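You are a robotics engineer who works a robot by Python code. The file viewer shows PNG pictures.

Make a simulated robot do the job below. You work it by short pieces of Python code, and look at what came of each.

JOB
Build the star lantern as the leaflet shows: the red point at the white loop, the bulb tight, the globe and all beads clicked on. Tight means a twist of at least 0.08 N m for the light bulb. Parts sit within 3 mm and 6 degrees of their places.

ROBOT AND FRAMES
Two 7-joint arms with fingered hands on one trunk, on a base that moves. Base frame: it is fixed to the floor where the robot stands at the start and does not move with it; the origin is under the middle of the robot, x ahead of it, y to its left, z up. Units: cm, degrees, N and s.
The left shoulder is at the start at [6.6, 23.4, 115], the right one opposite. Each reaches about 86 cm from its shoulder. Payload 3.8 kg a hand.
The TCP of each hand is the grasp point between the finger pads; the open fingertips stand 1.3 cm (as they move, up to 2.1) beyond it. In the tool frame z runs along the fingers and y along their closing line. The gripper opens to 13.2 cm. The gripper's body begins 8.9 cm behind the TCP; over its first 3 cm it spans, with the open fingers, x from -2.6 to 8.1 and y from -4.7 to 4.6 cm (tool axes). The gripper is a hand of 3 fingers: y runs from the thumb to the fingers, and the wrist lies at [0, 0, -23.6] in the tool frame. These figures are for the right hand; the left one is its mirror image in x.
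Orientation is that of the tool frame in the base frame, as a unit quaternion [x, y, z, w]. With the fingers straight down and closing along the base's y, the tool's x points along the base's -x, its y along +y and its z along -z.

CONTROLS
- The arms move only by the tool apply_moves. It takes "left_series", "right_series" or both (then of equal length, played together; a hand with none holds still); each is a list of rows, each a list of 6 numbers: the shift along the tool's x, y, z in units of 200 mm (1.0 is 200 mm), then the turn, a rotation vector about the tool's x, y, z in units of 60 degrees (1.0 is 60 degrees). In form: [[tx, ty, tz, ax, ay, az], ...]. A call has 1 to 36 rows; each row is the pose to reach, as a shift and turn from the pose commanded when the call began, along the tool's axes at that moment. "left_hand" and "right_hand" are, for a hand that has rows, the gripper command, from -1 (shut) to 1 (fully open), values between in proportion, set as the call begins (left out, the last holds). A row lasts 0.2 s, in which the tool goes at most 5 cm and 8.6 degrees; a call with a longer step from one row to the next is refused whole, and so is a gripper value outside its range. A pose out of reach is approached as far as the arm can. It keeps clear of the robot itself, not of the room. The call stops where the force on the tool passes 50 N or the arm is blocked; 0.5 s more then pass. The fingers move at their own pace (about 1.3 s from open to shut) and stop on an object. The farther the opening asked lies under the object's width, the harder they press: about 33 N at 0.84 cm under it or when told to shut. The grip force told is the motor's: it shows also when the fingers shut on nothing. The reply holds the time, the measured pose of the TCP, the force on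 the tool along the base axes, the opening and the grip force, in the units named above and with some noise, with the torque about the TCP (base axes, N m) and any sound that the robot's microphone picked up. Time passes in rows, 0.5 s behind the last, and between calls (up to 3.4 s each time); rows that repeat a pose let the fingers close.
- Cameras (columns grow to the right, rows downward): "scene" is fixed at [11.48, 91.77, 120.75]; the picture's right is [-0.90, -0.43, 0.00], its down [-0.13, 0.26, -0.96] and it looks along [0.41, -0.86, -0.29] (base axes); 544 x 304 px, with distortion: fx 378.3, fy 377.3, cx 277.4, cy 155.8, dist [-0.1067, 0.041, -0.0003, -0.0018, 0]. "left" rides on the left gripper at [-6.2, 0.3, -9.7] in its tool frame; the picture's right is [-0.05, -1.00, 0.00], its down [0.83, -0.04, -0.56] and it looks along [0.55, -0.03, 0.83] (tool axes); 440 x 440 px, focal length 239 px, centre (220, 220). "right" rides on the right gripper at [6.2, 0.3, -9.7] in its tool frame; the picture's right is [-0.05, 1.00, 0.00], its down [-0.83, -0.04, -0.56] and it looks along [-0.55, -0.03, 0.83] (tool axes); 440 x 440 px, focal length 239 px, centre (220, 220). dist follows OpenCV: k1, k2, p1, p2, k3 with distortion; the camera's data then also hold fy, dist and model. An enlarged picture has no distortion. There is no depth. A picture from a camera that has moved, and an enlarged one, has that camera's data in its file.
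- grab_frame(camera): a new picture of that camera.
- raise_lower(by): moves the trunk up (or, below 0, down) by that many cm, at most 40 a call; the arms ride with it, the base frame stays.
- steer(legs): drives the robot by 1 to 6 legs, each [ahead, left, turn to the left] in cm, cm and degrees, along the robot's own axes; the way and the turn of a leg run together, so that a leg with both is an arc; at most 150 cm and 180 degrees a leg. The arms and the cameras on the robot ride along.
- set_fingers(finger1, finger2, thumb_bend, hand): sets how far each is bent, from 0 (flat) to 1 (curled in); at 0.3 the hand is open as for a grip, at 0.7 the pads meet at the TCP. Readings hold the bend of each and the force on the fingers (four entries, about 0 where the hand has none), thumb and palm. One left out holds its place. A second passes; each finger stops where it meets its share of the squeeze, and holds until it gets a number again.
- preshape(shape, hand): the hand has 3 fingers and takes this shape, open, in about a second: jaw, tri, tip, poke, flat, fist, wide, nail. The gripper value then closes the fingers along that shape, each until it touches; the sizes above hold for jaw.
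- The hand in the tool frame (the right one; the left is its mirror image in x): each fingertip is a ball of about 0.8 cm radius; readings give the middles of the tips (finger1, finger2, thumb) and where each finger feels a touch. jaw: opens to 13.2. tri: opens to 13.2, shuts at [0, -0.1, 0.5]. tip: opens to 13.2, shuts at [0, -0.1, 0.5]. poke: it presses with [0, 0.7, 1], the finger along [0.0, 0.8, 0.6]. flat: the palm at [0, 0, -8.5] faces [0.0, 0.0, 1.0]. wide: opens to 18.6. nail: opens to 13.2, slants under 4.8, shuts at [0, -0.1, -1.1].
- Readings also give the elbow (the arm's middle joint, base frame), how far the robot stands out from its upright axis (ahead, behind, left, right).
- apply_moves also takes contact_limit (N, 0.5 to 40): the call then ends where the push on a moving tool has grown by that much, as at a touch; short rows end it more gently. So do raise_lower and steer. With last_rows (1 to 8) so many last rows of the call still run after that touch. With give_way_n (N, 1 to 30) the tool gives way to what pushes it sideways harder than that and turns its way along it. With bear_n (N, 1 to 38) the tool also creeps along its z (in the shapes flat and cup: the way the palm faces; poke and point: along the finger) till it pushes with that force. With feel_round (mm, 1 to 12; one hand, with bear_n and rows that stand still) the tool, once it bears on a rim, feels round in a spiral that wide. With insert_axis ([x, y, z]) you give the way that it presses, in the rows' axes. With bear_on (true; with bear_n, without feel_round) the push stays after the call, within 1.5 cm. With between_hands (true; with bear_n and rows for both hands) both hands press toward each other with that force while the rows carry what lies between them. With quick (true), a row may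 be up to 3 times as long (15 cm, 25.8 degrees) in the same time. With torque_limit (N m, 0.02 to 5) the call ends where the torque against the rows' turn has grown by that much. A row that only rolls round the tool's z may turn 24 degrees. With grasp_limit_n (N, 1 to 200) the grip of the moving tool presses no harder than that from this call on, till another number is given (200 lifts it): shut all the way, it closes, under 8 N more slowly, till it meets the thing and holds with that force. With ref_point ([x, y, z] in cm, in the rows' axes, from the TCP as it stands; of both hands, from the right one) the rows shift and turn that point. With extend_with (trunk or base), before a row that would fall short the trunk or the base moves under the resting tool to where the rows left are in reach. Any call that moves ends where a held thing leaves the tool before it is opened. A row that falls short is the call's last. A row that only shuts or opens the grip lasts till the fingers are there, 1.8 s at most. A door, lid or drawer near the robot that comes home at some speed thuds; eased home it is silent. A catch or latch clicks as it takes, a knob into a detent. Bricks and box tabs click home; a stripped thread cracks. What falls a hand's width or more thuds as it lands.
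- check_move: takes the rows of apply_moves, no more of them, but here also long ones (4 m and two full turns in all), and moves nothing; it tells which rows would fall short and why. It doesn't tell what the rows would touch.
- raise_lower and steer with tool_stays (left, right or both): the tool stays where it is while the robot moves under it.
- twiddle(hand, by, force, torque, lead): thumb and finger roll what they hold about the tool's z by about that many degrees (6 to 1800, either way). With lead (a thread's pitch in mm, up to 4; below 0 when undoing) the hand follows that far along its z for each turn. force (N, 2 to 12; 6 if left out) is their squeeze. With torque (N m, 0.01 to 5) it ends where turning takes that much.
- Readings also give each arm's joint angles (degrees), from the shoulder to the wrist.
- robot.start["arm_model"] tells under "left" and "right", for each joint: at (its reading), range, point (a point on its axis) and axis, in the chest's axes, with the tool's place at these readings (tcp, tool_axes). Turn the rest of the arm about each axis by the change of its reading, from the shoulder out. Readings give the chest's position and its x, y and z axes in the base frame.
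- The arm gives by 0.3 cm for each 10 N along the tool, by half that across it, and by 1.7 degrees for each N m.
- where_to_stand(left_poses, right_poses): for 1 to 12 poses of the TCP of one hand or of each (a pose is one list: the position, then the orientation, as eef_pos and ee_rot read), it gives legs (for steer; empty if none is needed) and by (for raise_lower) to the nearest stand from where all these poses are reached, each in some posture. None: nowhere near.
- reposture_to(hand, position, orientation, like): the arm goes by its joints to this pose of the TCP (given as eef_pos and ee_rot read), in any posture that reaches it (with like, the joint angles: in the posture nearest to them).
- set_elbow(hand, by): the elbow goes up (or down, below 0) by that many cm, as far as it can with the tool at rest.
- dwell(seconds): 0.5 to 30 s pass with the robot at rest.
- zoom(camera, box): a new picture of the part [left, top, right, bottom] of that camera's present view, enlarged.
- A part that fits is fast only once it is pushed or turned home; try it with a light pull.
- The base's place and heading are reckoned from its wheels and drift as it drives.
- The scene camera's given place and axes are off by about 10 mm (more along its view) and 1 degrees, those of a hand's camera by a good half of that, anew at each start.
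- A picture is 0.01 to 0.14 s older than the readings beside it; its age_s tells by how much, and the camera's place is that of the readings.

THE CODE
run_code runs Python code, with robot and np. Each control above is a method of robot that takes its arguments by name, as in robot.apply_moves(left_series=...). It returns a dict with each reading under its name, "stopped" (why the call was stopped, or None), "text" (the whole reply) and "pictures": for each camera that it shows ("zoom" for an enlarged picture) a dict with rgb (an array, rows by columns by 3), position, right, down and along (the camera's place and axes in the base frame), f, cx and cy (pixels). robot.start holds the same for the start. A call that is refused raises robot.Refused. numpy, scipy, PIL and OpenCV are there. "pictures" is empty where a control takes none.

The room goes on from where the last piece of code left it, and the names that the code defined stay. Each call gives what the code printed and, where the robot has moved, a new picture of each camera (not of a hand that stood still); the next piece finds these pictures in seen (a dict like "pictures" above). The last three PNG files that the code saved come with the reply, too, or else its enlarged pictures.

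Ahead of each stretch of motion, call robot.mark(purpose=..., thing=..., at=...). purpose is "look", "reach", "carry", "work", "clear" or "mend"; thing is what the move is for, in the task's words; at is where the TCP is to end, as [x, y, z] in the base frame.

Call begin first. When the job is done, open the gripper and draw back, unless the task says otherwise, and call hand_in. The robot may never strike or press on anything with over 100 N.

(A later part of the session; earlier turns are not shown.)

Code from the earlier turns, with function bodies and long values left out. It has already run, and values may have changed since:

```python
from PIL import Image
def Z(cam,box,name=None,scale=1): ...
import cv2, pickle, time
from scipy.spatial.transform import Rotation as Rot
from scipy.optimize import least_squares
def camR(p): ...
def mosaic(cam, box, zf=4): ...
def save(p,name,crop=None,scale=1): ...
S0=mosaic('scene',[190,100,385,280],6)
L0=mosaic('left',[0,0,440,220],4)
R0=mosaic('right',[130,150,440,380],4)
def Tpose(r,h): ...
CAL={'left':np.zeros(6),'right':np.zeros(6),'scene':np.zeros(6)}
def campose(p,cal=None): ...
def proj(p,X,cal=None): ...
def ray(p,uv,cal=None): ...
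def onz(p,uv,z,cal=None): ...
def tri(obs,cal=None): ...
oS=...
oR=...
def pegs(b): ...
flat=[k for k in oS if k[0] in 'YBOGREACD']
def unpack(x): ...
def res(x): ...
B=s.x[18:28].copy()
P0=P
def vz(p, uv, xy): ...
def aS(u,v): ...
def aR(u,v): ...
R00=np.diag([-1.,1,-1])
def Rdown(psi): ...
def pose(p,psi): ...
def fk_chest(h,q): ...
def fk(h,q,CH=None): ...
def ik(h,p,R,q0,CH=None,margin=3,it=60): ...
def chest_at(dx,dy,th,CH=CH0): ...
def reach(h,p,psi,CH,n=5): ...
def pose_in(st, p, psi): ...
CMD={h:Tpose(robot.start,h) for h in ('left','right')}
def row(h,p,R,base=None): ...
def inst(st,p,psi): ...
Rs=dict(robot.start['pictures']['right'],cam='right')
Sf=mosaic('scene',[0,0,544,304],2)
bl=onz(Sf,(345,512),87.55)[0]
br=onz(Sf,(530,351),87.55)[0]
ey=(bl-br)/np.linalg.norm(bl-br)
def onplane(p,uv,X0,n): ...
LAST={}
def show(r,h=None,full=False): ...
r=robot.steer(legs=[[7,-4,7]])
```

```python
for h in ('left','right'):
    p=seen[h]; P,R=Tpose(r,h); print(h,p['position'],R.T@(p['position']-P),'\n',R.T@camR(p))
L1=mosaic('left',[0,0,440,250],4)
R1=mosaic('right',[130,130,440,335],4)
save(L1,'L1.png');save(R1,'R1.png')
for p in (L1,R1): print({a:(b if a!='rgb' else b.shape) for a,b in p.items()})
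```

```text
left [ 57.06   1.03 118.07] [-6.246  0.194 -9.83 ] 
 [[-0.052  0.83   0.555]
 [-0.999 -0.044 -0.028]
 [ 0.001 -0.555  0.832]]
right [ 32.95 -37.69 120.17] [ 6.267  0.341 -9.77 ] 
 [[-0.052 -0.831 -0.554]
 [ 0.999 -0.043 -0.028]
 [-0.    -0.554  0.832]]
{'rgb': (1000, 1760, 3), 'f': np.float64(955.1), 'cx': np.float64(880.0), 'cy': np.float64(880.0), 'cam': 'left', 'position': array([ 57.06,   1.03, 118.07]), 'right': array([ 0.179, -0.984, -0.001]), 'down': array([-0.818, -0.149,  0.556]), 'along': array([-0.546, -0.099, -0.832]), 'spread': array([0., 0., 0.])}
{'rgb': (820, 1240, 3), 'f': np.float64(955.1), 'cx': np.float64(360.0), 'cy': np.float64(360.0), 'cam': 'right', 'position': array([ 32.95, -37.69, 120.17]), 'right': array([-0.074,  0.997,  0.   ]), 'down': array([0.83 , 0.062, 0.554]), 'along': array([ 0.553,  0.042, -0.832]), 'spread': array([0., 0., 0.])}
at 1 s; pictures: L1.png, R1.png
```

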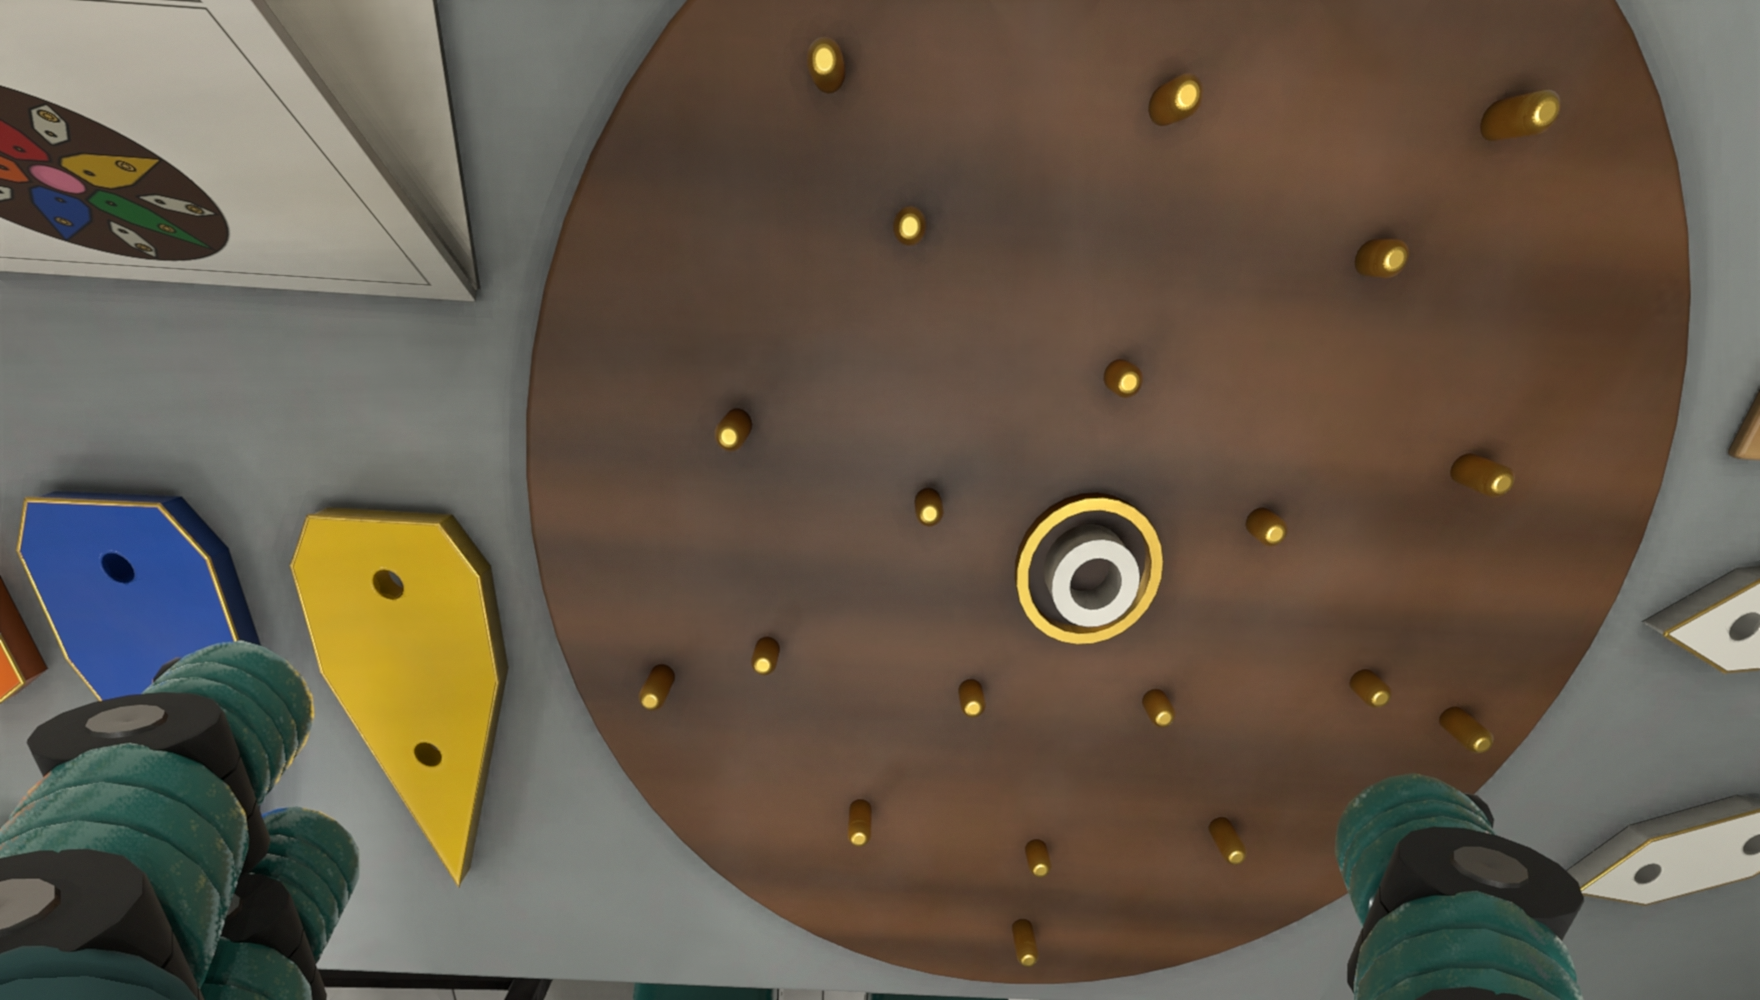

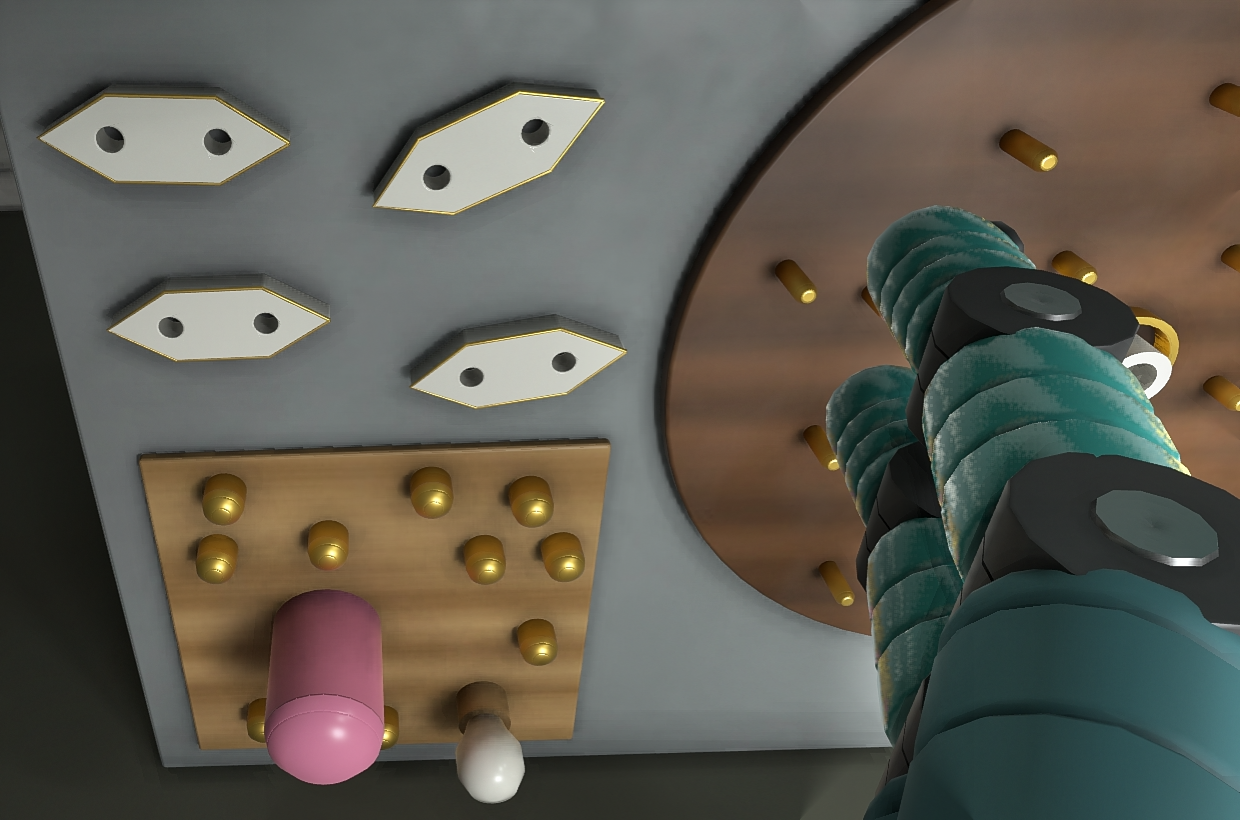

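```python
for i in range(4):
    g=robot.grab_frame(camera='right'); p=g['pictures']['right']
    print(g['text'],list(g.keys()),p['position'],p['right'],p['along'],p['age_s'])
g=robot.check_move(right_series=[[0,0,0,0,0,0]],left_series=[[0,0,0,0,0,0]]); print(g['text'],g.keys())
CH1=(np.array(r['chest position']),np.array(r['chest axes']).T)
for h in ('left','right'): print(fk(h,r[h+'_joint angles'],CH1)[:2])
```

```text
taken ['stopped', 'text', 'taken', 'pictures'] [ 32.95 -37.69 120.17] [-0.074  0.997  0.   ] [ 0.553  0.042 -0.832] 0.029
taken ['stopped', 'text', 'taken', 'pictures'] [ 32.95 -37.69 120.17] [-0.074  0.997  0.   ] [ 0.553  0.042 -0.832] 0.029
taken ['stopped', 'text', 'taken', 'pictures'] [ 32.95 -37.69 120.17] [-0.074  0.997  0.   ] [ 0.553  0.042 -0.832] 0.029
taken ['stopped', 'text', 'taken', 'pictures'] [ 32.95 -37.69 120.17] [-0.074  0.997  0.   ] [ 0.553  0.042 -0.832] 0.029
every row is in reach
left fingertips at the last pose, as now bent (base frame): [[51.1, 7.6, 107.7], [48.7, 7.3, 107.7], [51.8, -7.4, 107.9]]
right fingertips at the last pose, as now bent (base frame): [[37.0, -30.0, 109.9], [39.4, -29.7, 109.9], [40.1, -44.6, 110.0]] dict_keys(['stopped', 'text', 'every row is in reach', 'left fingertips at the last pose, as now bent (base frame)', 'right fingertips at the last pose, as now bent (base frame)', 'pictures'])
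(array([ 50.831,   0.017, 108.254]), array([[-0.992, -0.126, -0.   ],
       [-0.126,  0.992, -0.   ],
       [ 0.   , -0.   , -1.   ]]))
(array([ 39.141, -37.204, 110.367]), array([[-0.992, -0.126,  0.   ],
       [-0.126,  0.992, -0.002],
       [ 0.   , -0.002, -1.   ]]))
at 1 s; pictures: scene
```

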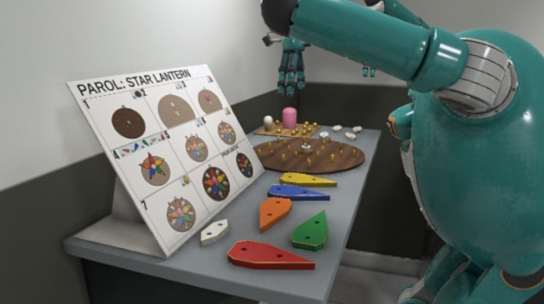

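```python
from scipy.signal import fftconvolve
def patch(p,X,half=1.0,res=0.01,U=None,cal=None):
    n=int(round(half/res)); g=np.arange(-n,n+1)*res
    U=np.eye(3)[:, :2] if U is None else U
    A,Bq=np.meshgrid(g,g)
    pts=np.array(X)+A.reshape(-1,1)*U[:,0]+Bq.reshape(-1,1)*U[:,1]
    uv=(proj(p,pts,cal)-0.5).reshape(len(g),len(g),2).astype(np.float32)
    return cv2.remap(p['rgb'],uv[...,0],uv[...,1],cv2.INTER_CUBIC,borderMode=cv2.BORDER_CONSTANT),g
def findc(p,X,rad,sign,search=0.5,res=0.01,w=0.035,U=None,cal=None):
    im,g=patch(p,X,search+rad+4*w,res,U,cal)
    I=np.log(im.astype(float).sum(2)/3+25)
    m=int((rad+3*w)/res); gg=np.arange(-m,m+1)*res; rr=np.hypot(*np.meshgrid(gg,gg))
    K=-(rr-rad)*np.exp(-(rr-rad)**2/(2*w*w)); K[K>0]/=K[K>0].sum(); K[K<0]/=-K[K<0].sum()
    S=fftconvolve(I,K*sign,'same'); S[np.hypot(*np.meshgrid(g,g))>search]=-9
    j,i=np.unravel_index(S.argmax(),S.shape)
    U_=np.eye(3)[:, :2] if U is None else U
    Xn=np.array(X)+g[i]*U_[:,0]+g[j]*U_[:,1]
    vis=im.copy(); cv2.circle(vis,(int(i),int(j)),int(round(rad/res)),(255,0,0),1,cv2.LINE_AA)
    m2=int((rad+0.25)/res); vis=np.pad(vis,((m2,m2),(m2,m2),(0,0)))[j:j+2*m2,i:i+2*m2]
    return proj(p,Xn,cal)[0],S.max(),Xn,vis
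def sheet(items,name,n=10,sz=110):
    ims=[]
    for lab,v in items:
        v=cv2.resize(v,(sz,sz),interpolation=cv2.INTER_AREA); cv2.putText(v,lab,(2,12),0,0.42,(0,255,255),1,cv2.LINE_AA); ims.append(v)
    while len(ims)%n: ims.append(np.zeros((sz,sz,3),np.uint8))
    Image.fromarray(np.vstack([np.hstack(ims[i:i+n]) for i in range(0,len(ims),n)])).save(name)
def kind(k):
    if k=='sock': return 1.33,1
    if k[0].isdigit(): return 0.235,1
    return 0.48,-1
def inview(p,X,m=15):
    C,R=campose(p)
    if ((X-C)@R)[2]<1: return False
    u,v=proj(p,X)[0]; h,w=p['rgb'].shape[:2]; return m<u<w-m and m<v<h-m
def detect(p,P,keys=None,search=0.6,name='d.png',thr=0.25):
    out={};items=[]
    for k in (keys or P):
        if k=='Yt' or not inview(p,P[k]): continue
        rad,sg=kind(k); uv,sc,Xn,vis=findc(p,P[k],rad,sg,search)
        items.append((f'{k} {sc:.2f}',vis))
        if sc>thr: out[k]=uv
    if items and name: sheet(items,name)
    return out
dL1=detect(L1,P0,name='a.png',search=0.9); dR1=detect(R1,P0,name='b.png',search=0.9); dL0=detect(L0,P0,name='c.png',search=0.3)
for k in dL1: print(k,(onz(L1,dL1[k],P0[k][2])[0]-P0[k])[:2],end='; ')
print()
for k in dR1: print(k,(onz(R1,dR1[k],P0[k][2])[0]-P0[k])[:2],end='; ')
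```

```text
0i [-0.22  0.3 ]; 0o [-0.24  0.31]; 1i [-0.24  0.3 ]; 1o [-0.26  0.31]; 2i [-0.23  0.29]; 2o [-0.27  0.26]; 3i [-0.23  0.26]; 3o [-0.25  0.25]; 4i [-0.2   0.27]; 4o [-0.18  0.24]; 5i [-0.15  0.27]; 5o [-0.12  0.26]; 6i [-0.17  0.29]; 6o [-0.11  0.31]; 7i [-0.14  0.32]; 7o [-0.12  0.34]; 8i [-0.18  0.3 ]; 8o [-0.17  0.35]; 9i [-0.19  0.32]; 9o [-0.19  0.33]; sock [-0.14  0.34]; Yi [-0.28  0.26]; Yo [-0.26  0.21]; Bi [-0.33  0.3 ]; Bb [0.   0.32]; 
2i [-0.11  0.47]; 6i [-0.25  0.64]; 6o [-0.22  0.58]; 7o [-0.19  0.59]; 8i [ 0.06 -0.38]; 8o [-0.16  0.65]; 9i [ 0.22 -0.35]; 9o [-0.14  0.73]; sock [-0.17  0.6 ]; Aa [-0.    0.49]; Ab [-0.08  0.5 ]; Ba [-0.07  0.5 ]; Bb [-0.12  0.48]; Ca [-0.07  0.57]; Cb [-0.05  0.55]; Da [-0.08  0.58]; Db [-0.12  0.62];
at 1 s; pictures: a.png, b.png, c.png
```

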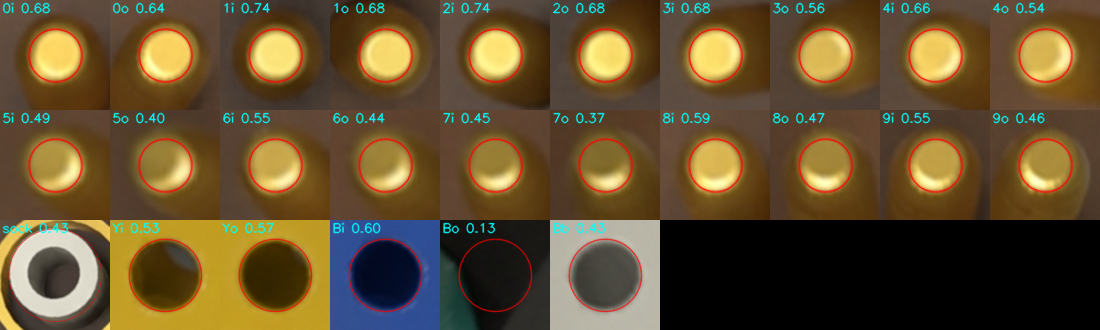

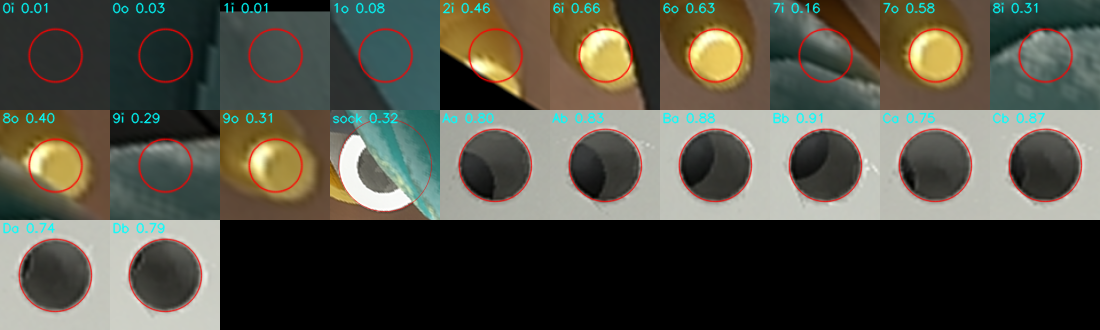

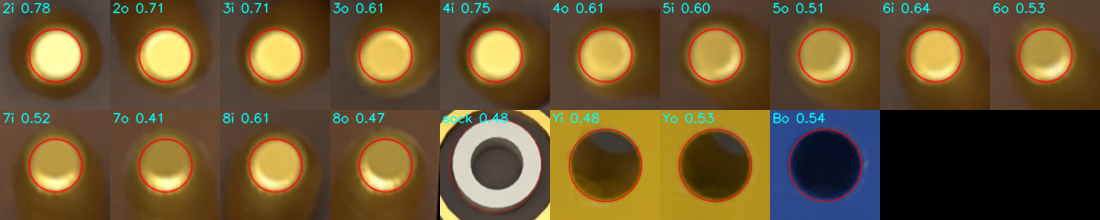

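```python
def kind(k):
    if k=='sock': return 0.72,-1
    if k[0].isdigit(): return 0.235,1
    return 0.48,-1
dL1=detect(L1,P0,name=None,search=0.7); dR1=detect(R1,P0,keys=['6o','7o','9o']+[k for k in flat if k[0] in 'ABCD' and k[1] in 'ab'],name=None,search=0.9); dL0=detect(L0,P0,name=None,search=0.3)
dR0=detect(R0,P0,keys=list(oR),name=None,search=0.3)
dS0=dict(oS); dS0.update(detect(S0,P0,keys=[k for k in flat if k[0] in 'YBOGRE' and k not in('Ba','Bb')],search=0.3,name='a.png'))
for d in (dS0,): d.pop('Yt')
flat=[k for k in flat if k!='Yt']
for p in (S0,L0,R0): p['pre']=True
VIEWS=[(S0,dS0),(L0,dL0),(R0,dR0),(L1,dL1),(R1,dR1)]
def campose(p,cal=None):
    cal=cal or CAL
    c=cal[p['cam']]; R=camR(p); C=p['position']+R@c[:3]; R=R@Rot.from_rotvec(c[3:]).as_matrix()
    n=cal.get(p.get('id'))
    if n is not None: C=C+n[:3]; R=Rot.from_rotvec(n[3:]).as_matrix()@R
    if p.get('pre') or p['cam']=='scene':
        d=cal.get('drift',np.zeros(3)); Rz=Rot.from_rotvec([0,0,d[2]]).as_matrix(); C=Rz@C+[d[0],d[1],0]; R=Rz@R
    return C,R
for i,(p,d) in enumerate(VIEWS): p['id']=f'v{i}'
def BA(verbose=True):
    global P0,B,ZF
    hv=[p['id'] for p,d in VIEWS if p['cam']!='scene']; nf=len(flat)
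    def unpack(x):
        cal={'left':x[0:6],'right':x[6:12],'scene':x[12:18],'drift':x[29:32]}; P=pegs(x[18:28])
        for i,k in enumerate(flat): P[k]=np.r_[x[32+2*i:34+2*i],x[28]]
        for i,k in enumerate(hv): cal[k]=x[32+2*nf+6*i:38+2*nf+6*i]
        return cal,P
    def res(x):
        cal,P=unpack(x); r=[]
        for p,d in VIEWS:
            ks=[k for k in d if k in P]; X=np.array([P[k] for k in ks])
            sg=np.array([0.025 if k[0].isdigit() else 0.012 for k in ks])*p['f']/np.linalg.norm(X-p['position'],axis=1)+0.3
            r.append(((proj(p,X,cal)-np.array([d[k] for k in ks]))/sg[:,None]).ravel())
        r+= [x[0:3]/0.35,x[3:6]/0.007,x[6:9]/0.35,x[9:12]/0.007,x[12:15]/0.9,x[15:18]/0.012,x[29:32]/[0.5,0.5,0.01]]
        for k in hv: r.append(cal[k]/[.05,.05,.05,.0012,.0012,.0012])
        return np.concatenate(r)
    x0=np.r_[CAL['left'],CAL['right'],CAL['scene'],B,P0['Yi'][2],CAL.get('drift',np.zeros(3)),np.concatenate([P0[k][:2] for k in flat]),np.concatenate([CAL.get(k,np.zeros(6)) for k in hv])]
    s=least_squares(res,x0,loss='soft_l1',x_scale='jac'); cal,P=unpack(s.x); CAL.update(cal); P0=P; B=s.x[18:28].copy(); ZF=s.x[28]
    if verbose:
        sd=np.sqrt(np.diag(np.linalg.inv(s.jac.T@s.jac)))
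        print('rms',np.sqrt(np.mean(s.fun**2)).round(2))
        for i,k in enumerate(('left','right','scene')): print(k,cal[k][:3],np.degrees(cal[k][3:]),'sd',sd[6*i:6*i+3],np.degrees(sd[6*i+3:6*i+6]))
        print('drift',cal['drift'],'B',B,'zf',ZF.round(3),'sd',sd[18:21],sd[28].round(3))
        for k in hv: print(k,cal[k][:3],np.degrees(cal[k][3:]),end=' | ')
        print()
BA()
# ---- motion helpers
from scipy.spatial.transform import Slerp
def yaw_of(R): 
    M=R@R00.T; return np.degrees(np.arctan2(M[1,0],M[0,0]))
def gv(w): return float(np.clip(2*w/13.2-1,-1,1))
def plan(h,wps,vmax=4.0,wmax=8.0,blend=3.0,base=None,hold=0):
    """wps: list of (xyz, psi[, tiltvec]); psi unwrapped from PSI[h]. Corners are rounded. Returns rows and end pose"""
    Pc,Rc=base or CMD[h]; ps0=yaw_of(Rc); ps0+=360*round((PSI[h]-ps0)/360)
    t0=np.degrees(Rot.from_matrix(Rc@Rdown(ps0).T).as_rotvec())
    K=[np.r_[Pc,ps0,t0]]+[np.r_[w[0],w[1],(w[2] if len(w)>2 else np.zeros(3))] for w in wps]; K=np.array(K,float)
    pts=[K[0]]
    for i in range(1,len(K)-1):
        a,b,c=K[i-1],K[i],K[i+1]; la=np.linalg.norm((b-a)[:3])+1e-9; lc=np.linalg.norm((c-b)[:3])+1e-9
        p0=b+(a-b)*min(blend/la,0.5); p1=b+(c-b)*min(blend/lc,0.5)
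        for s in np.linspace(0,1,12): pts.append((1-s)**2*p0+2*s*(1-s)*b+s*s*p1)
    pts.append(K[-1]); pts=np.array(pts); d=np.diff(pts,axis=0)
    c=np.maximum(np.linalg.norm(d[:,:3],axis=1)/vmax,np.linalg.norm(d[:,3:],axis=1)/wmax)+1e-9; S=np.r_[0,np.cumsum(c)]
    n=max(1,int(np.ceil(S[-1])))
    while True:
        w=np.minimum(1,np.minimum(np.arange(n)+0.8,n-np.arange(n)-0.3)/2.0)
        if w.sum()*1.0>=S[-1]*w.max() and S[-1]/w.sum()*w.max()<=1.0001: break
        n+=1
    ss=np.cumsum(w)/w.sum()*S[-1]
    Q=np.array([np.interp(ss,S,pts[:,j]) for j in range(7)]).T
    poses=[(q[:3],Rot.from_rotvec(np.radians(q[4:])).as_matrix()@Rdown(q[3])) for q in Q]
    poses+= [poses[-1]]*hold
    return [row(h,p,R,(Pc,Rc)) for p,R in poses],poses[-1],Q[-1,3]
PSI={'left':7.3,'right':7.3}
CMD={'left':(np.array([50.85,0.03,108.24]),Rdown(7.25)),'right':(np.array([39.17,-37.22,110.39]),Rdown(7.25))}
def go(h,wps,w=None,vmax=4.0,wmax=8.0,blend=3.0,hold=0,check=False,**kw):
    rows,end,ps=plan(h,wps,vmax,wmax,blend,hold=hold)
    if check:
        r=robot.check_move(**{h+'_series':rows}); print(len(rows),r['text']); return r
    a={h+'_series':rows}; a.update(kw)
    if w is not None: a[h+'_hand']=gv(w)
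    r=robot.apply_moves(**a); 
    if r['stopped'] or 'bear_n' in kw or 'give_way_n' in kw: CMD[h]=Tpose(r,h); y=yaw_of(CMD[h][1]); PSI[h]=y+360*round((ps-y)/360)
    else: CMD[h]=end; PSI[h]=ps
    show(r,h); print('    meas-cmd',Tpose(r,h)[0]-end[0]); return r
go('left',[([42,30,107],100)],check=True)
qR=np.array(LAST['right_joint angles'])
qT,e=ik('right',np.array([63,-28.5,104.]),Rdown(97),[100,70,-62,90,-85,100,40],CH1); print(qT,e)
for s in np.linspace(0,1,6):
    P,R,pts,_=fk('right',qR+(qT-qR)*s,CH1); print(P,R[:,2],pts[3],pts[5])
```

```text
rms 0.49
left [ 0.099 -0.109 -0.472] [-0.505 -0.101 -0.078] sd [0.293 0.295 0.497] [0.116 0.164 0.225]
right [ 0.103 -0.58  -0.15 ] [ 0.564  0.738 -0.337] sd [0.328 0.549 0.305] [0.131 0.218 0.236]
scene [-0.229  0.625  0.795] [-0.004 -0.052  0.016] sd [0.574 0.516 0.939] [0.038 0.255 0.1  ]
drift [-0.218  0.105  0.005] B [50.07  -6.63   7.162 90.057 90.65   5.246 11.1   10.294 13.924 90.431] zf 88.808 sd [0.4   0.276 0.27 ] 0.497
v1 [ 0.012 -0.036 -0.015] [ 0.015 -0.005 -0.004] | v2 [-0.015  0.04   0.029] [0.057 0.004 0.094] | v3 [-0.01   0.031  0.019] [-0.014  0.013  0.004] | v4 [ 0.012 -0.033 -0.031] [-0.048  0.    -0.056] | 
14 every row is in reach
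left fingertips at the last pose, as now bent (base frame): [[34.5, 29.9, 106.5], [34.9, 27.6, 106.5], [49.3, 31.3, 106.6]]
[100.95   76.283 -60.003  89.043 -80.724 103.842  38.291] 0.004375735355617167
[ 39.141 -37.204 110.367] [ 0.    -0.002 -1.   ] [ 22.374 -57.565 119.971] [ 39.141 -37.164 134.011]
[ 43.786 -37.323 108.548] [-0.005  0.132 -0.991] [ 24.601 -57.555 116.852] [ 43.908 -40.446 131.985]
[ 48.813 -35.963 106.328] [-0.025  0.216 -0.976] [ 28.374 -56.427 114.688] [ 49.413 -41.087 129.402]
[ 53.825 -33.264 104.351] [-0.05   0.228 -0.972] [ 32.984 -54.118 114.283] [ 55.011 -38.664 127.339]
[ 58.526 -30.258 103.299] [-0.052  0.155 -0.987] [ 37.436 -50.813 116.081] [ 59.757 -33.928 126.624]
[ 62.996 -28.501 103.999] [-0. -0. -1.] [ 40.684 -46.909 120.055] [ 63.006 -28.508 127.643]
at 1 s; pictures: scene, a.png
```

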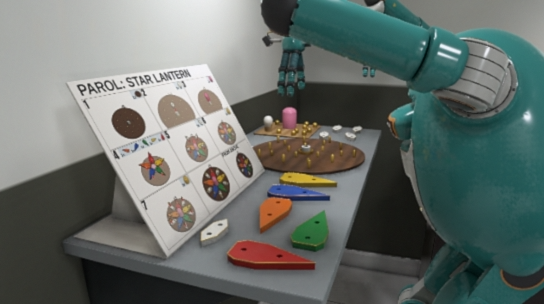

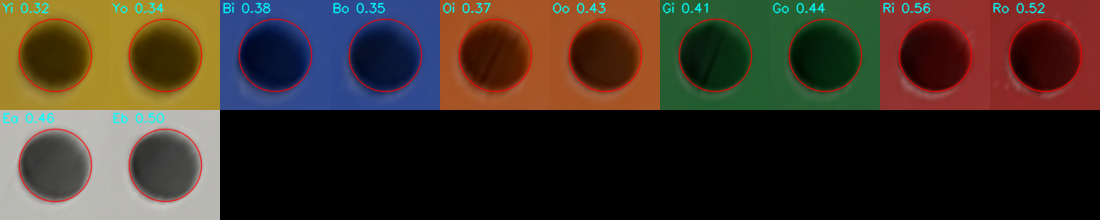

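```python
robot.mark(purpose='reach',thing='the orange point',at=[41.6,30.4,107])
r=go('left',[([41.6,30.4,107],100)],w=8.0)
robot.mark(purpose='reach',thing='the light bulb',at=[73.3,-27.7,92.2])
r=robot.preshape(shape='tip',hand='right'); show(r,'right'); print(r['right_fingertips'],r['right_bend'])
qT,e=ik('right',np.array([63,-28.5,104.]),Rdown(97),[100,70,-62,90,-85,100,40],CH1)
pp=pose([63,-28.5,104],97)
r=robot.reposture_to(hand='right',position=pp[:3],orientation=pp[3:],like=[float(v) for v in qT]); show(r)
CMD['right']=(np.array([63,-28.5,104.]),Rdown(97)); PSI['right']=97
```

```text
t=4.7 stop=None left pos=[ 41.34  30.37 106.87] rpy=[-0.2  0.  99.9] F=[0.0, 0.1, -0.3] T=[-0.03, 0.0, -0.01] open=7.85 grip=0.0 q=[114.2, 94.5, -69.8, 120.3, -65.0, 98.4, 56.9]
    {"left joints allow a turn about the tool's z of": [230.0, -110.0]}
    meas-cmd [-0.26 -0.03 -0.13]
t=5.6 stop=None right pos=[ 39.16 -37.22 110.43] rpy=[0.  0.  7.2] F=[0.4, 0.5, 0.8] T=[0.0, -0.01, -0.05] open=13.18 grip=0.0 q=[2.1, 100.5, 56.8, 124.0, -57.3, 115.0, 138.7]
[[1.22, 7.43, 0.55], [-1.21, 7.4, 0.47], [0.03, -7.48, 0.4]] [0.3, 0.3, 0.3]
t: 9.5
left_eef_pos: [41.32, 30.4, 106.88]
left_ee_rot: [0.765, -0.644, -0.001, -0.002]
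left_contact_force: [0.0, -0.4, -0.6]
left_torque: [0.01, 0.03, 0.0]
left_opening: 7.85
left_grasp_force: 0.1
left_shape: jaw
left_bend: [0.46, 0.46, 0.47]
left_finger forces: [0.0, 0.0, 0.0, 0.1, 0.1, 0.0]
left_fingertips: [[-1.21, 4.74, 0.47], [1.2, 4.62, 0.52], [0.0, -4.86, 0.34]]
left_joint angles: [115.8, 94.6, -71.8, 120.3, -64.9, 98.0, 56.6]
left_elbow: [19.56, 49.88, 125.22]
right_eef_pos: [63.01, -28.35, 103.96]
right_ee_rot: [0.748, -0.663, -0.002, 0.002]
right_contact_force: [0.1, -0.2, 0.6]
right_torque: [-0.01, -0.01, 0.02]
right_opening: 13.18
right_grasp_force: 0.0
right_shape: tip
right_bend: [0.3, 0.3, 0.3]
right_finger forces: [0.1, 0.0, 0.0, 0.0, 0.0, 0.1]
right_fingertips: [[1.22, 7.43, 0.55], [-1.21, 7.4, 0.47], [0.03, -7.48, 0.4]]
right_joint angles: [99.4, 75.5, -57.8, 88.7, -81.6, 105.0, 38.5]
right_elbow: [40.83, -46.76, 119.21]
trunk travel left (down, up): [-42.9, 5.2]
robot x, y, heading: [7.15, -3.41, 7.2]
stands out: [60.9, 28.0, 58.6, 54.0]
chest position: [8.99, -3.3, 113.26]
chest axes: [[0.9372, 0.1196, -0.3277], [-0.1266, 0.992, 0.0], [0.3251, 0.0415, 0.9448]]
at 9 s; pictures: scene, right, left
```

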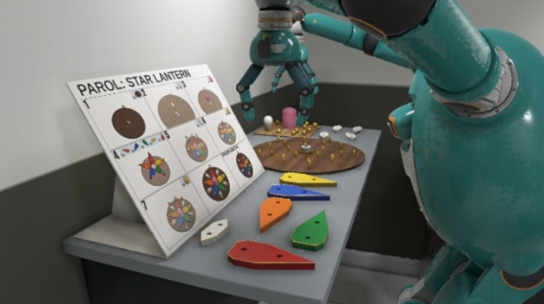

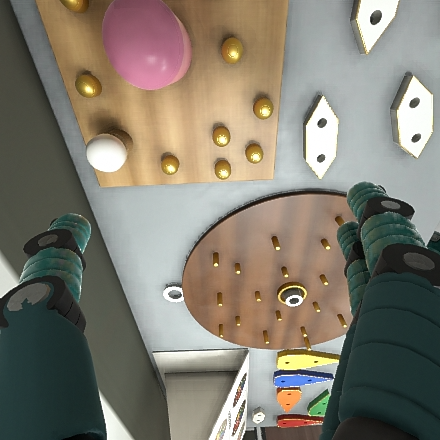

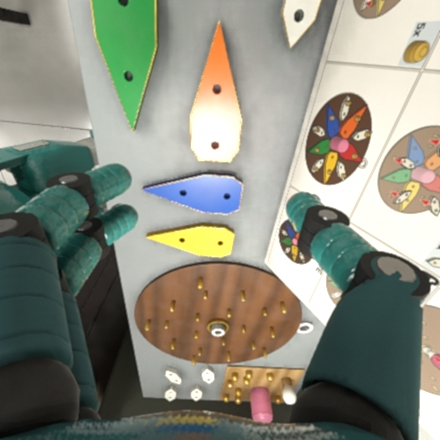

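```python
def addview(p,d):
    p['id']=f'v{len(VIEWS)}'; VIEWS.append((p,d))
L2=mosaic('left',[100,0,330,410],4)
R2=mosaic('right',[50,0,440,405],4)
dL2=detect(L2,P0,name='a.png',search=0.9); dR2=detect(R2,P0,name='b.png',search=0.9)
save(R2,'c.png',scale=0.8)
for p,d in ((L2,dL2),(R2,dR2)):
    for k in d: print(k,(onz(p,d[k],P0[k][2])[0]-P0[k])[:2],end='; ')
    print()
```

```text
2o [-0.22 -0.59]; 3i [-0.21 -0.55]; 3o [-0.2  -0.57]; sock [-0.2  -0.62]; Yi [-0.17 -0.61]; Yo [-0.16 -0.59]; Bi [-0.16 -0.61]; Bo [-0.15 -0.6 ]; Oi [-0.13 -0.68]; Oo [-0.14 -0.69]; Go [-0.08 -0.64]; Ea [-0.15 -0.74]; 
0i [-0.41 -0.22]; 0o [-0.42 -0.23]; 1i [-0.42 -0.26]; 1o [-0.43 -0.27]; 2i [-0.41 -0.22]; 2o [-0.45 -0.2 ]; 3i [-0.45 -0.18]; 3o [-0.48 -0.12]; 4i [-0.41 -0.19]; 6i [-0.4  -0.18]; 6o [-0.68  0.07]; 7i [-0.39 -0.17]; 8i [-0.4 -0.2]; 8o [-0.4  -0.18]; 9i [-0.41 -0.21]; 9o [-0.41 -0.2 ]; sock [-0.37 -0.22]; Yi [-0.42 -0.19]; Yo [-0.43 -0.15]; Bi [-0.43 -0.22]; Bo [-0.45 -0.16]; Oi [-0.43 -0.23]; Ba [-0.34 -0.15]; Bb [-0.37 -0.15]; Cb [-0.33 -0.14]; Da [-0.35 -0.15]; Db [-0.35 -0.15];
at 9 s; pictures: a.png, b.png, c.png
```

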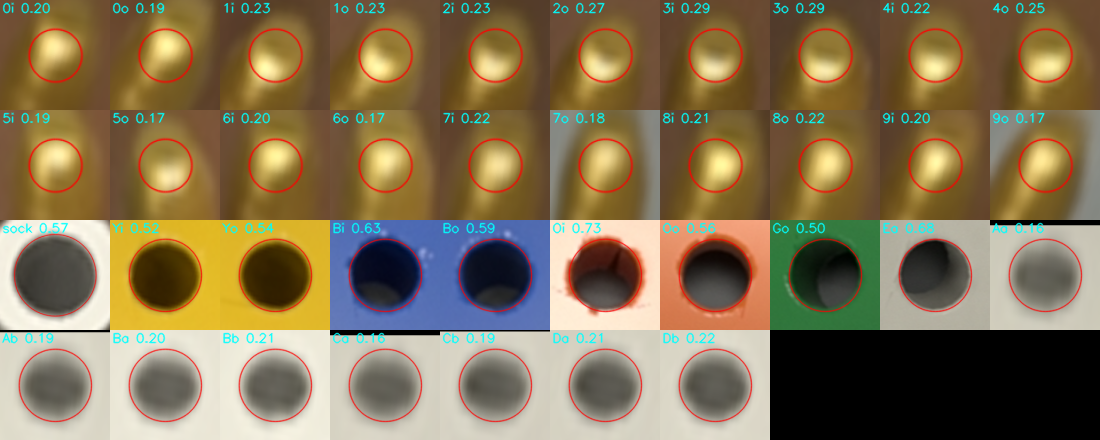

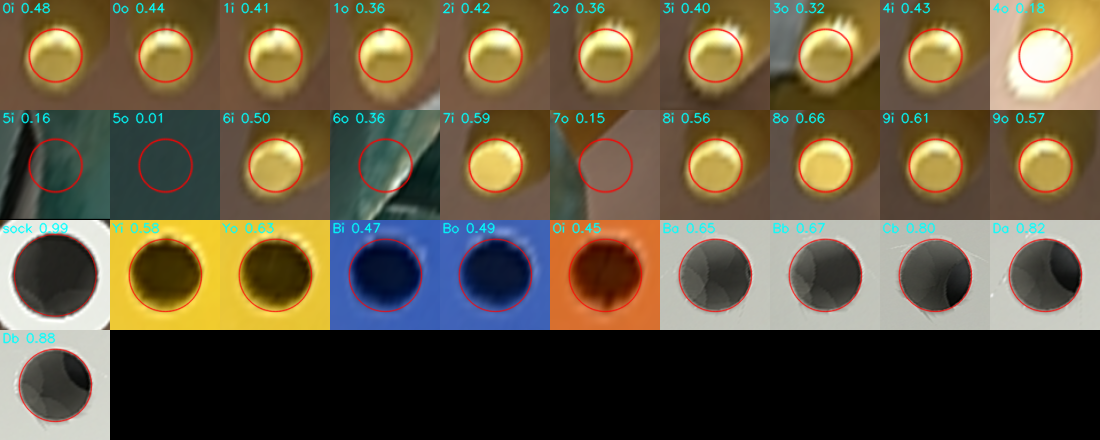

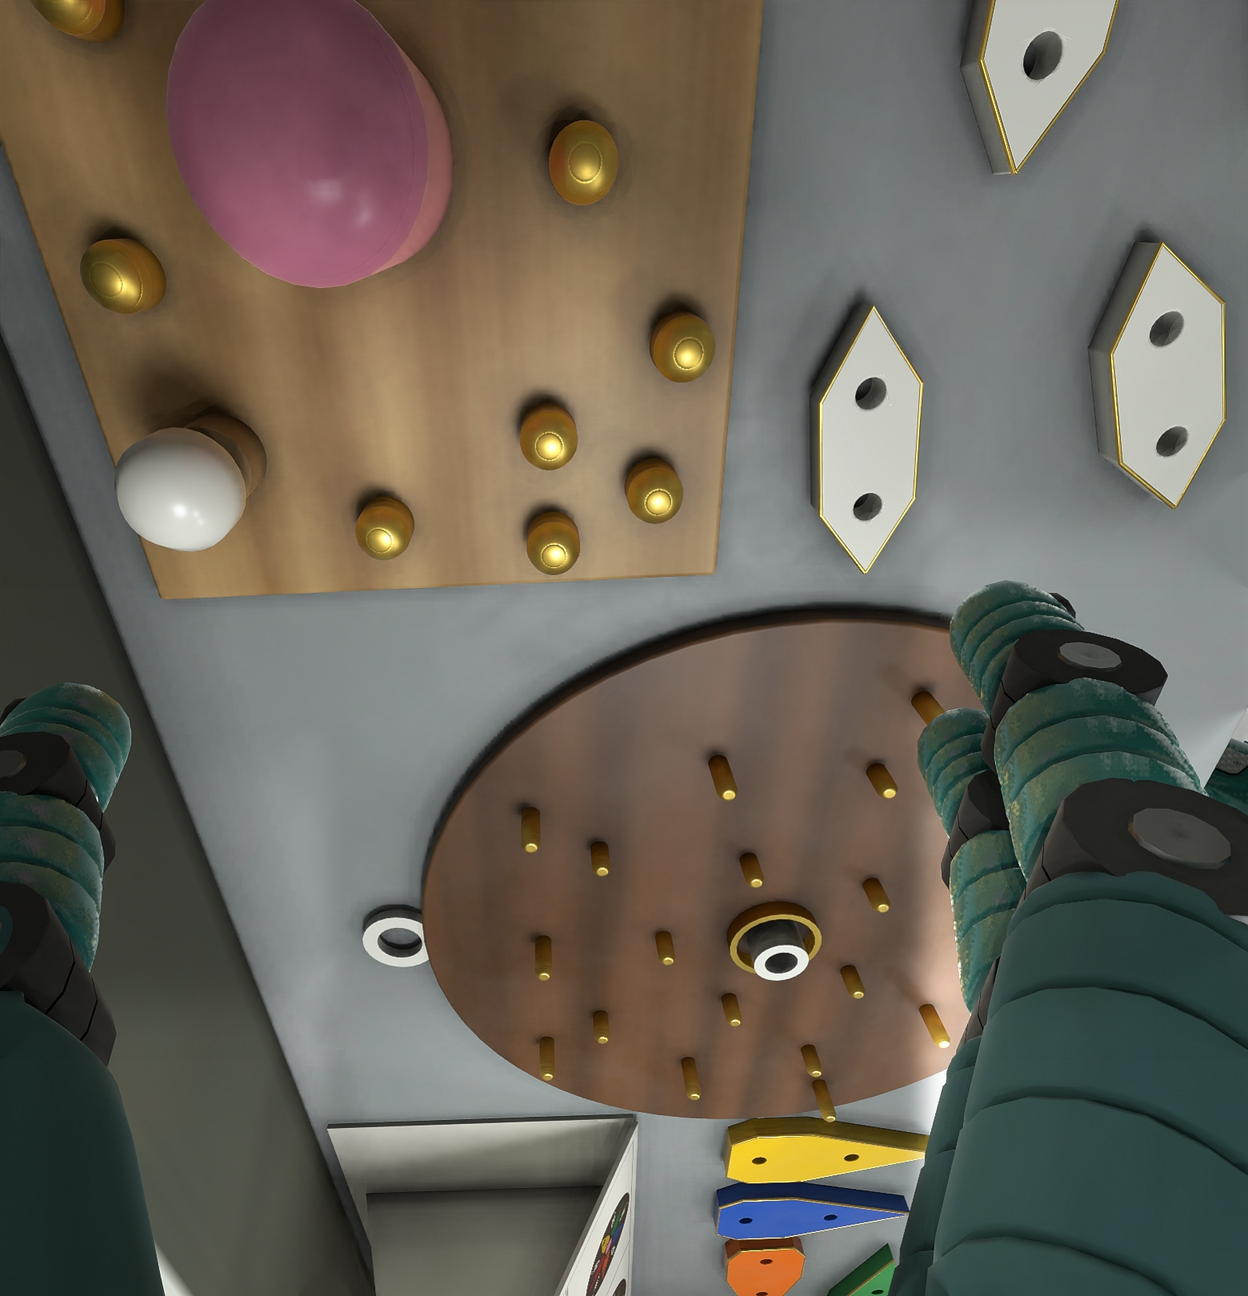

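```python
dL2=detect(L2,P0,keys=[k for k in P0 if not k[0].isdigit() and k not in ('Ba','Bb','Aa','Ab','Ca','Cb','Da','Db')],name=None,search=0.9)
dL2.update(detect(L2,P0,keys=['Ba','Bb','Aa','Ab','Ca','Cb','Da','Db'],name=None,search=0.9,thr=0.15))
for k in ('6o','3o','1o','2o','3i'): dR2.pop(k,None)
addview(L2,dL2); addview(R2,dR2); BA()
def sphere(p,X,rad,sign=1,search=0.9):
    C,_=campose(p); d=(X-C)/np.linalg.norm(X-C); u=np.cross(d,[0,0,1.]); u/=np.linalg.norm(u); v=np.cross(d,u)
    return findc(p,X,rad,sign,search,res=0.02,w=0.05,U=np.c_[u,v])
X=np.array([73.1,-27.7,92.0]); ob=[];it=[]
for p in (S0,R0,R1,R2):
    uv,sc,Xn,vis=sphere(p,X,1.55); ob.append((p,uv)); it.append((f'{sc:.2f}',vis))
sheet(it,'a.png',4,260); BULB,e=tri(ob); print(BULB,e)
```

```text
rms 0.49
left [ 0.549 -0.044 -0.301] [-0.427 -0.284  0.206] sd [0.082 0.189 0.274] [0.068 0.092 0.112]
right [ 0.124 -0.708 -0.188] [ 0.599  0.378 -0.07 ] sd [0.09  0.202 0.271] [0.063 0.105 0.116]
scene [-0.462  0.479  2.039] [0.02  0.263 0.131] sd [0.262 0.316 0.249] [0.032 0.133 0.067]
drift [-0.125  0.194  0.004] B [50.03  -7.013  6.768 90.115 90.708  5.209 11.021 10.22  13.825 90.475] zf 88.872 sd [0.049 0.054 0.124] 0.329
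v1 [ 0.003 -0.044 -0.044] [ 0.018  0.008 -0.009] | v2 [-0.007  0.053  0.007] [0.075 0.003 0.115] | v3 [-0.016  0.019 -0.004] [-0.024  0.028 -0.039] | v4 [ 0.015 -0.023 -0.058] [-0.035  0.003 -0.04 ] | v5 [-0.01   0.012  0.068] [0.029 0.009 0.04 ] | v6 [ 0.013 -0.01   0.037] [ 0.002 -0.014 -0.019] | 
[ 72.856 -28.019  92.265] [0.051, 0.031, 0.032, 0.051]
at 9 s; pictures: a.png
```

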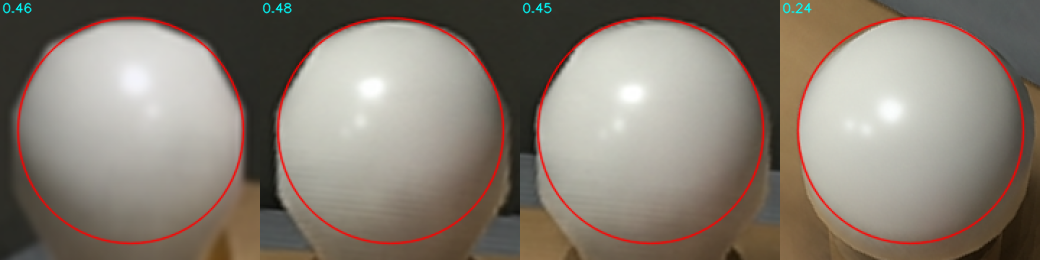

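```python
def tipsvis(p,h,r,rad=0.8):
    P,R=Tpose(r,h); it=[]
    for t in r[h+'_fingertips']:
        X=P+R@np.array(t); C,_=campose(p); d=(X-C)/np.linalg.norm(X-C); u=np.cross(d,R[:,2]); u/=np.linalg.norm(u); v=np.cross(d,u)
        im,g=patch(p,X,1.5,0.01,np.c_[u,v]); cv2.circle(im,(150,150),int(rad*100),(255,0,0),1,cv2.LINE_AA); it.append((str(t),im))
    return it
Rm=mosaic('right',[0,160,440,300],3); Lm=mosaic('left',[50,130,400,280],3)
sheet(tipsvis(Rm,'right',LAST)+tipsvis(Lm,'left',LAST),'a.png',3,360)
for h in ('left','right'):
    p=seen[h]; P,R=Tpose(LAST,h); print(h,R.T@(p['position']-P),np.degrees(Rot.from_matrix(R.T@camR(p)).as_rotvec()))
```

```text
left [-6.146  0.022 -9.765] [-26.079  27.452 -89.985]
right [ 6.449  0.342 -9.74 ] [-25.869 -27.187  89.97 ]
at 9 s; pictures: a.png
```

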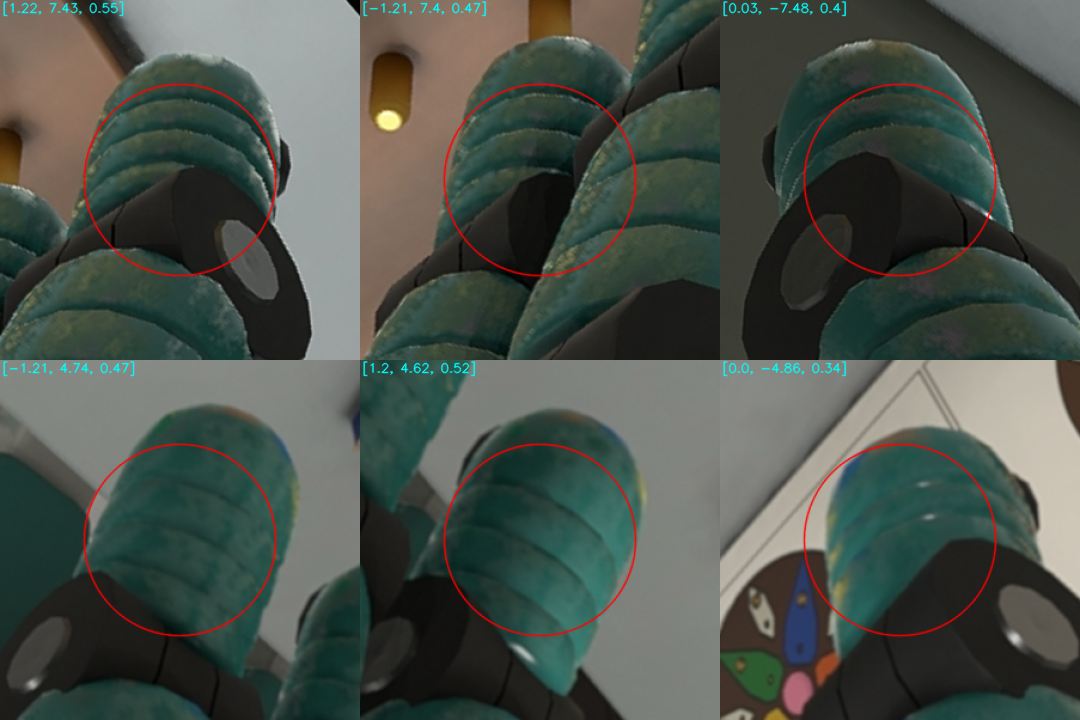

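```python
def orth(M): U,_,Vt=np.linalg.svd(M); return U@Vt
MNT={'right':(np.array([6.22,0.28,-9.74]),orth(np.array([[-0.052,0.999,0],[-0.831,-0.043,-0.555],[-0.554,-0.029,0.832]]).T)),
     'left':(np.array([-6.22,0.28,-9.74]),orth(np.array([[-0.052,-0.999,0],[0.831,-0.043,-0.555],[0.554,-0.029,0.832]]).T))}
def tcp_of(p,h=None):
    h=h or p['cam']; m,Rm_=MNT[h]; R=camR(p)@Rm_.T; return p['position']-R@m,R
def meas(h):
    p=robot.grab_frame(camera=h)['pictures'][h]; return tcp_of(p,h)
def rpy(R): return Rot.from_matrix(R@R00.T).as_euler('xyz',degrees=True)
def go(h,wps,w=None,vmax=4.0,wmax=8.0,blend=3.0,hold=0,check=False,**kw):
    rows,end,ps=plan(h,wps,vmax,wmax,blend,hold=hold)
    if check:
        r=robot.check_move(**{h+'_series':rows}); print(len(rows),r['text']); return r
    a={h+'_series':rows}; a.update(kw)
    if w is not None: a[h+'_hand']=gv(w)
    r=robot.apply_moves(**a); M=meas(h)
    if r['stopped'] or 'bear_n' in kw or 'give_way_n' in kw: CMD[h]=M; y=yaw_of(CMD[h][1]); PSI[h]=y+360*round((ps-y)/360)
    else: CMD[h]=end; PSI[h]=ps
    show(r,h); print('    camTCP',M[0],rpy(M[1]).round(2),'minus cmd',M[0]-end[0],'tips',r[h+'_fingertips'],r[h+'_finger forces']); return r
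for h in ('left','right'): M=meas(h); print(h,M[0],rpy(M[1]),CMD[h][0])
r=go('right',[([72.86,-28.02,102],97),([72.86,-28.02,96.5],97)],w=5.2)
print(r['pictures'].keys())
```

```text
left [ 41.592  30.33  106.931] [-0.095  0.009 99.815] [ 41.6  30.4 107. ]
right [ 62.965 -28.595 103.955] [ 0.352  0.034 96.969] [ 63.  -28.5 104. ]
t=11.1 stop=None right pos=[ 72.72 -28.11  96.71] rpy=[-1.7  0.  96.9] F=[-12.8, -1.3, 4.7] T=[0.08, -0.86, -0.02] open=5.23 grip=0.1 q=[97.8, 61.1, -62.2, 62.9, -91.8, 96.8, 24.0]
    {"right joints allow a turn about the tool's z of": [150.0, -190.0]}
    camTCP [ 72.648 -28.292  96.713] [-1.64  0.08 97.  ] minus cmd [-0.212 -0.272  0.213] tips [[1.19, 3.46, 0.53], [-1.21, 3.48, 0.59], [-0.03, -3.55, 0.45]] [0.1, 0.0, 0.0, 0.0, 12.3, 0.1]
dict_keys([])
at 11 s; pictures: scene, right
```

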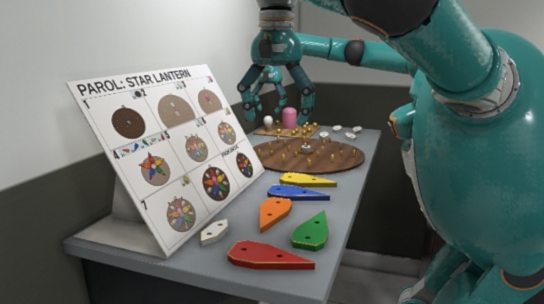

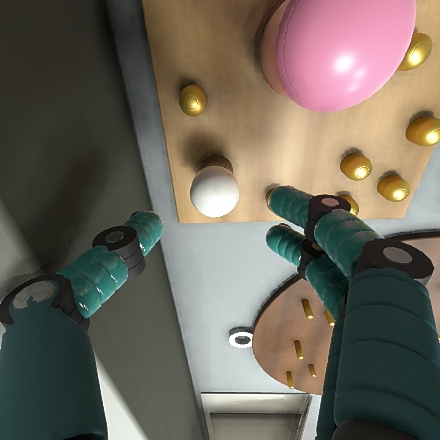

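```python
Sx=mosaic('scene',[225,20,335,140],5); save(Sx,'a.png',scale=1.5)
Rx=mosaic('right',[0,0,440,440],2); save(Rx,'b.png')
```

```text
at 11 s; pictures: a.png, b.png
```

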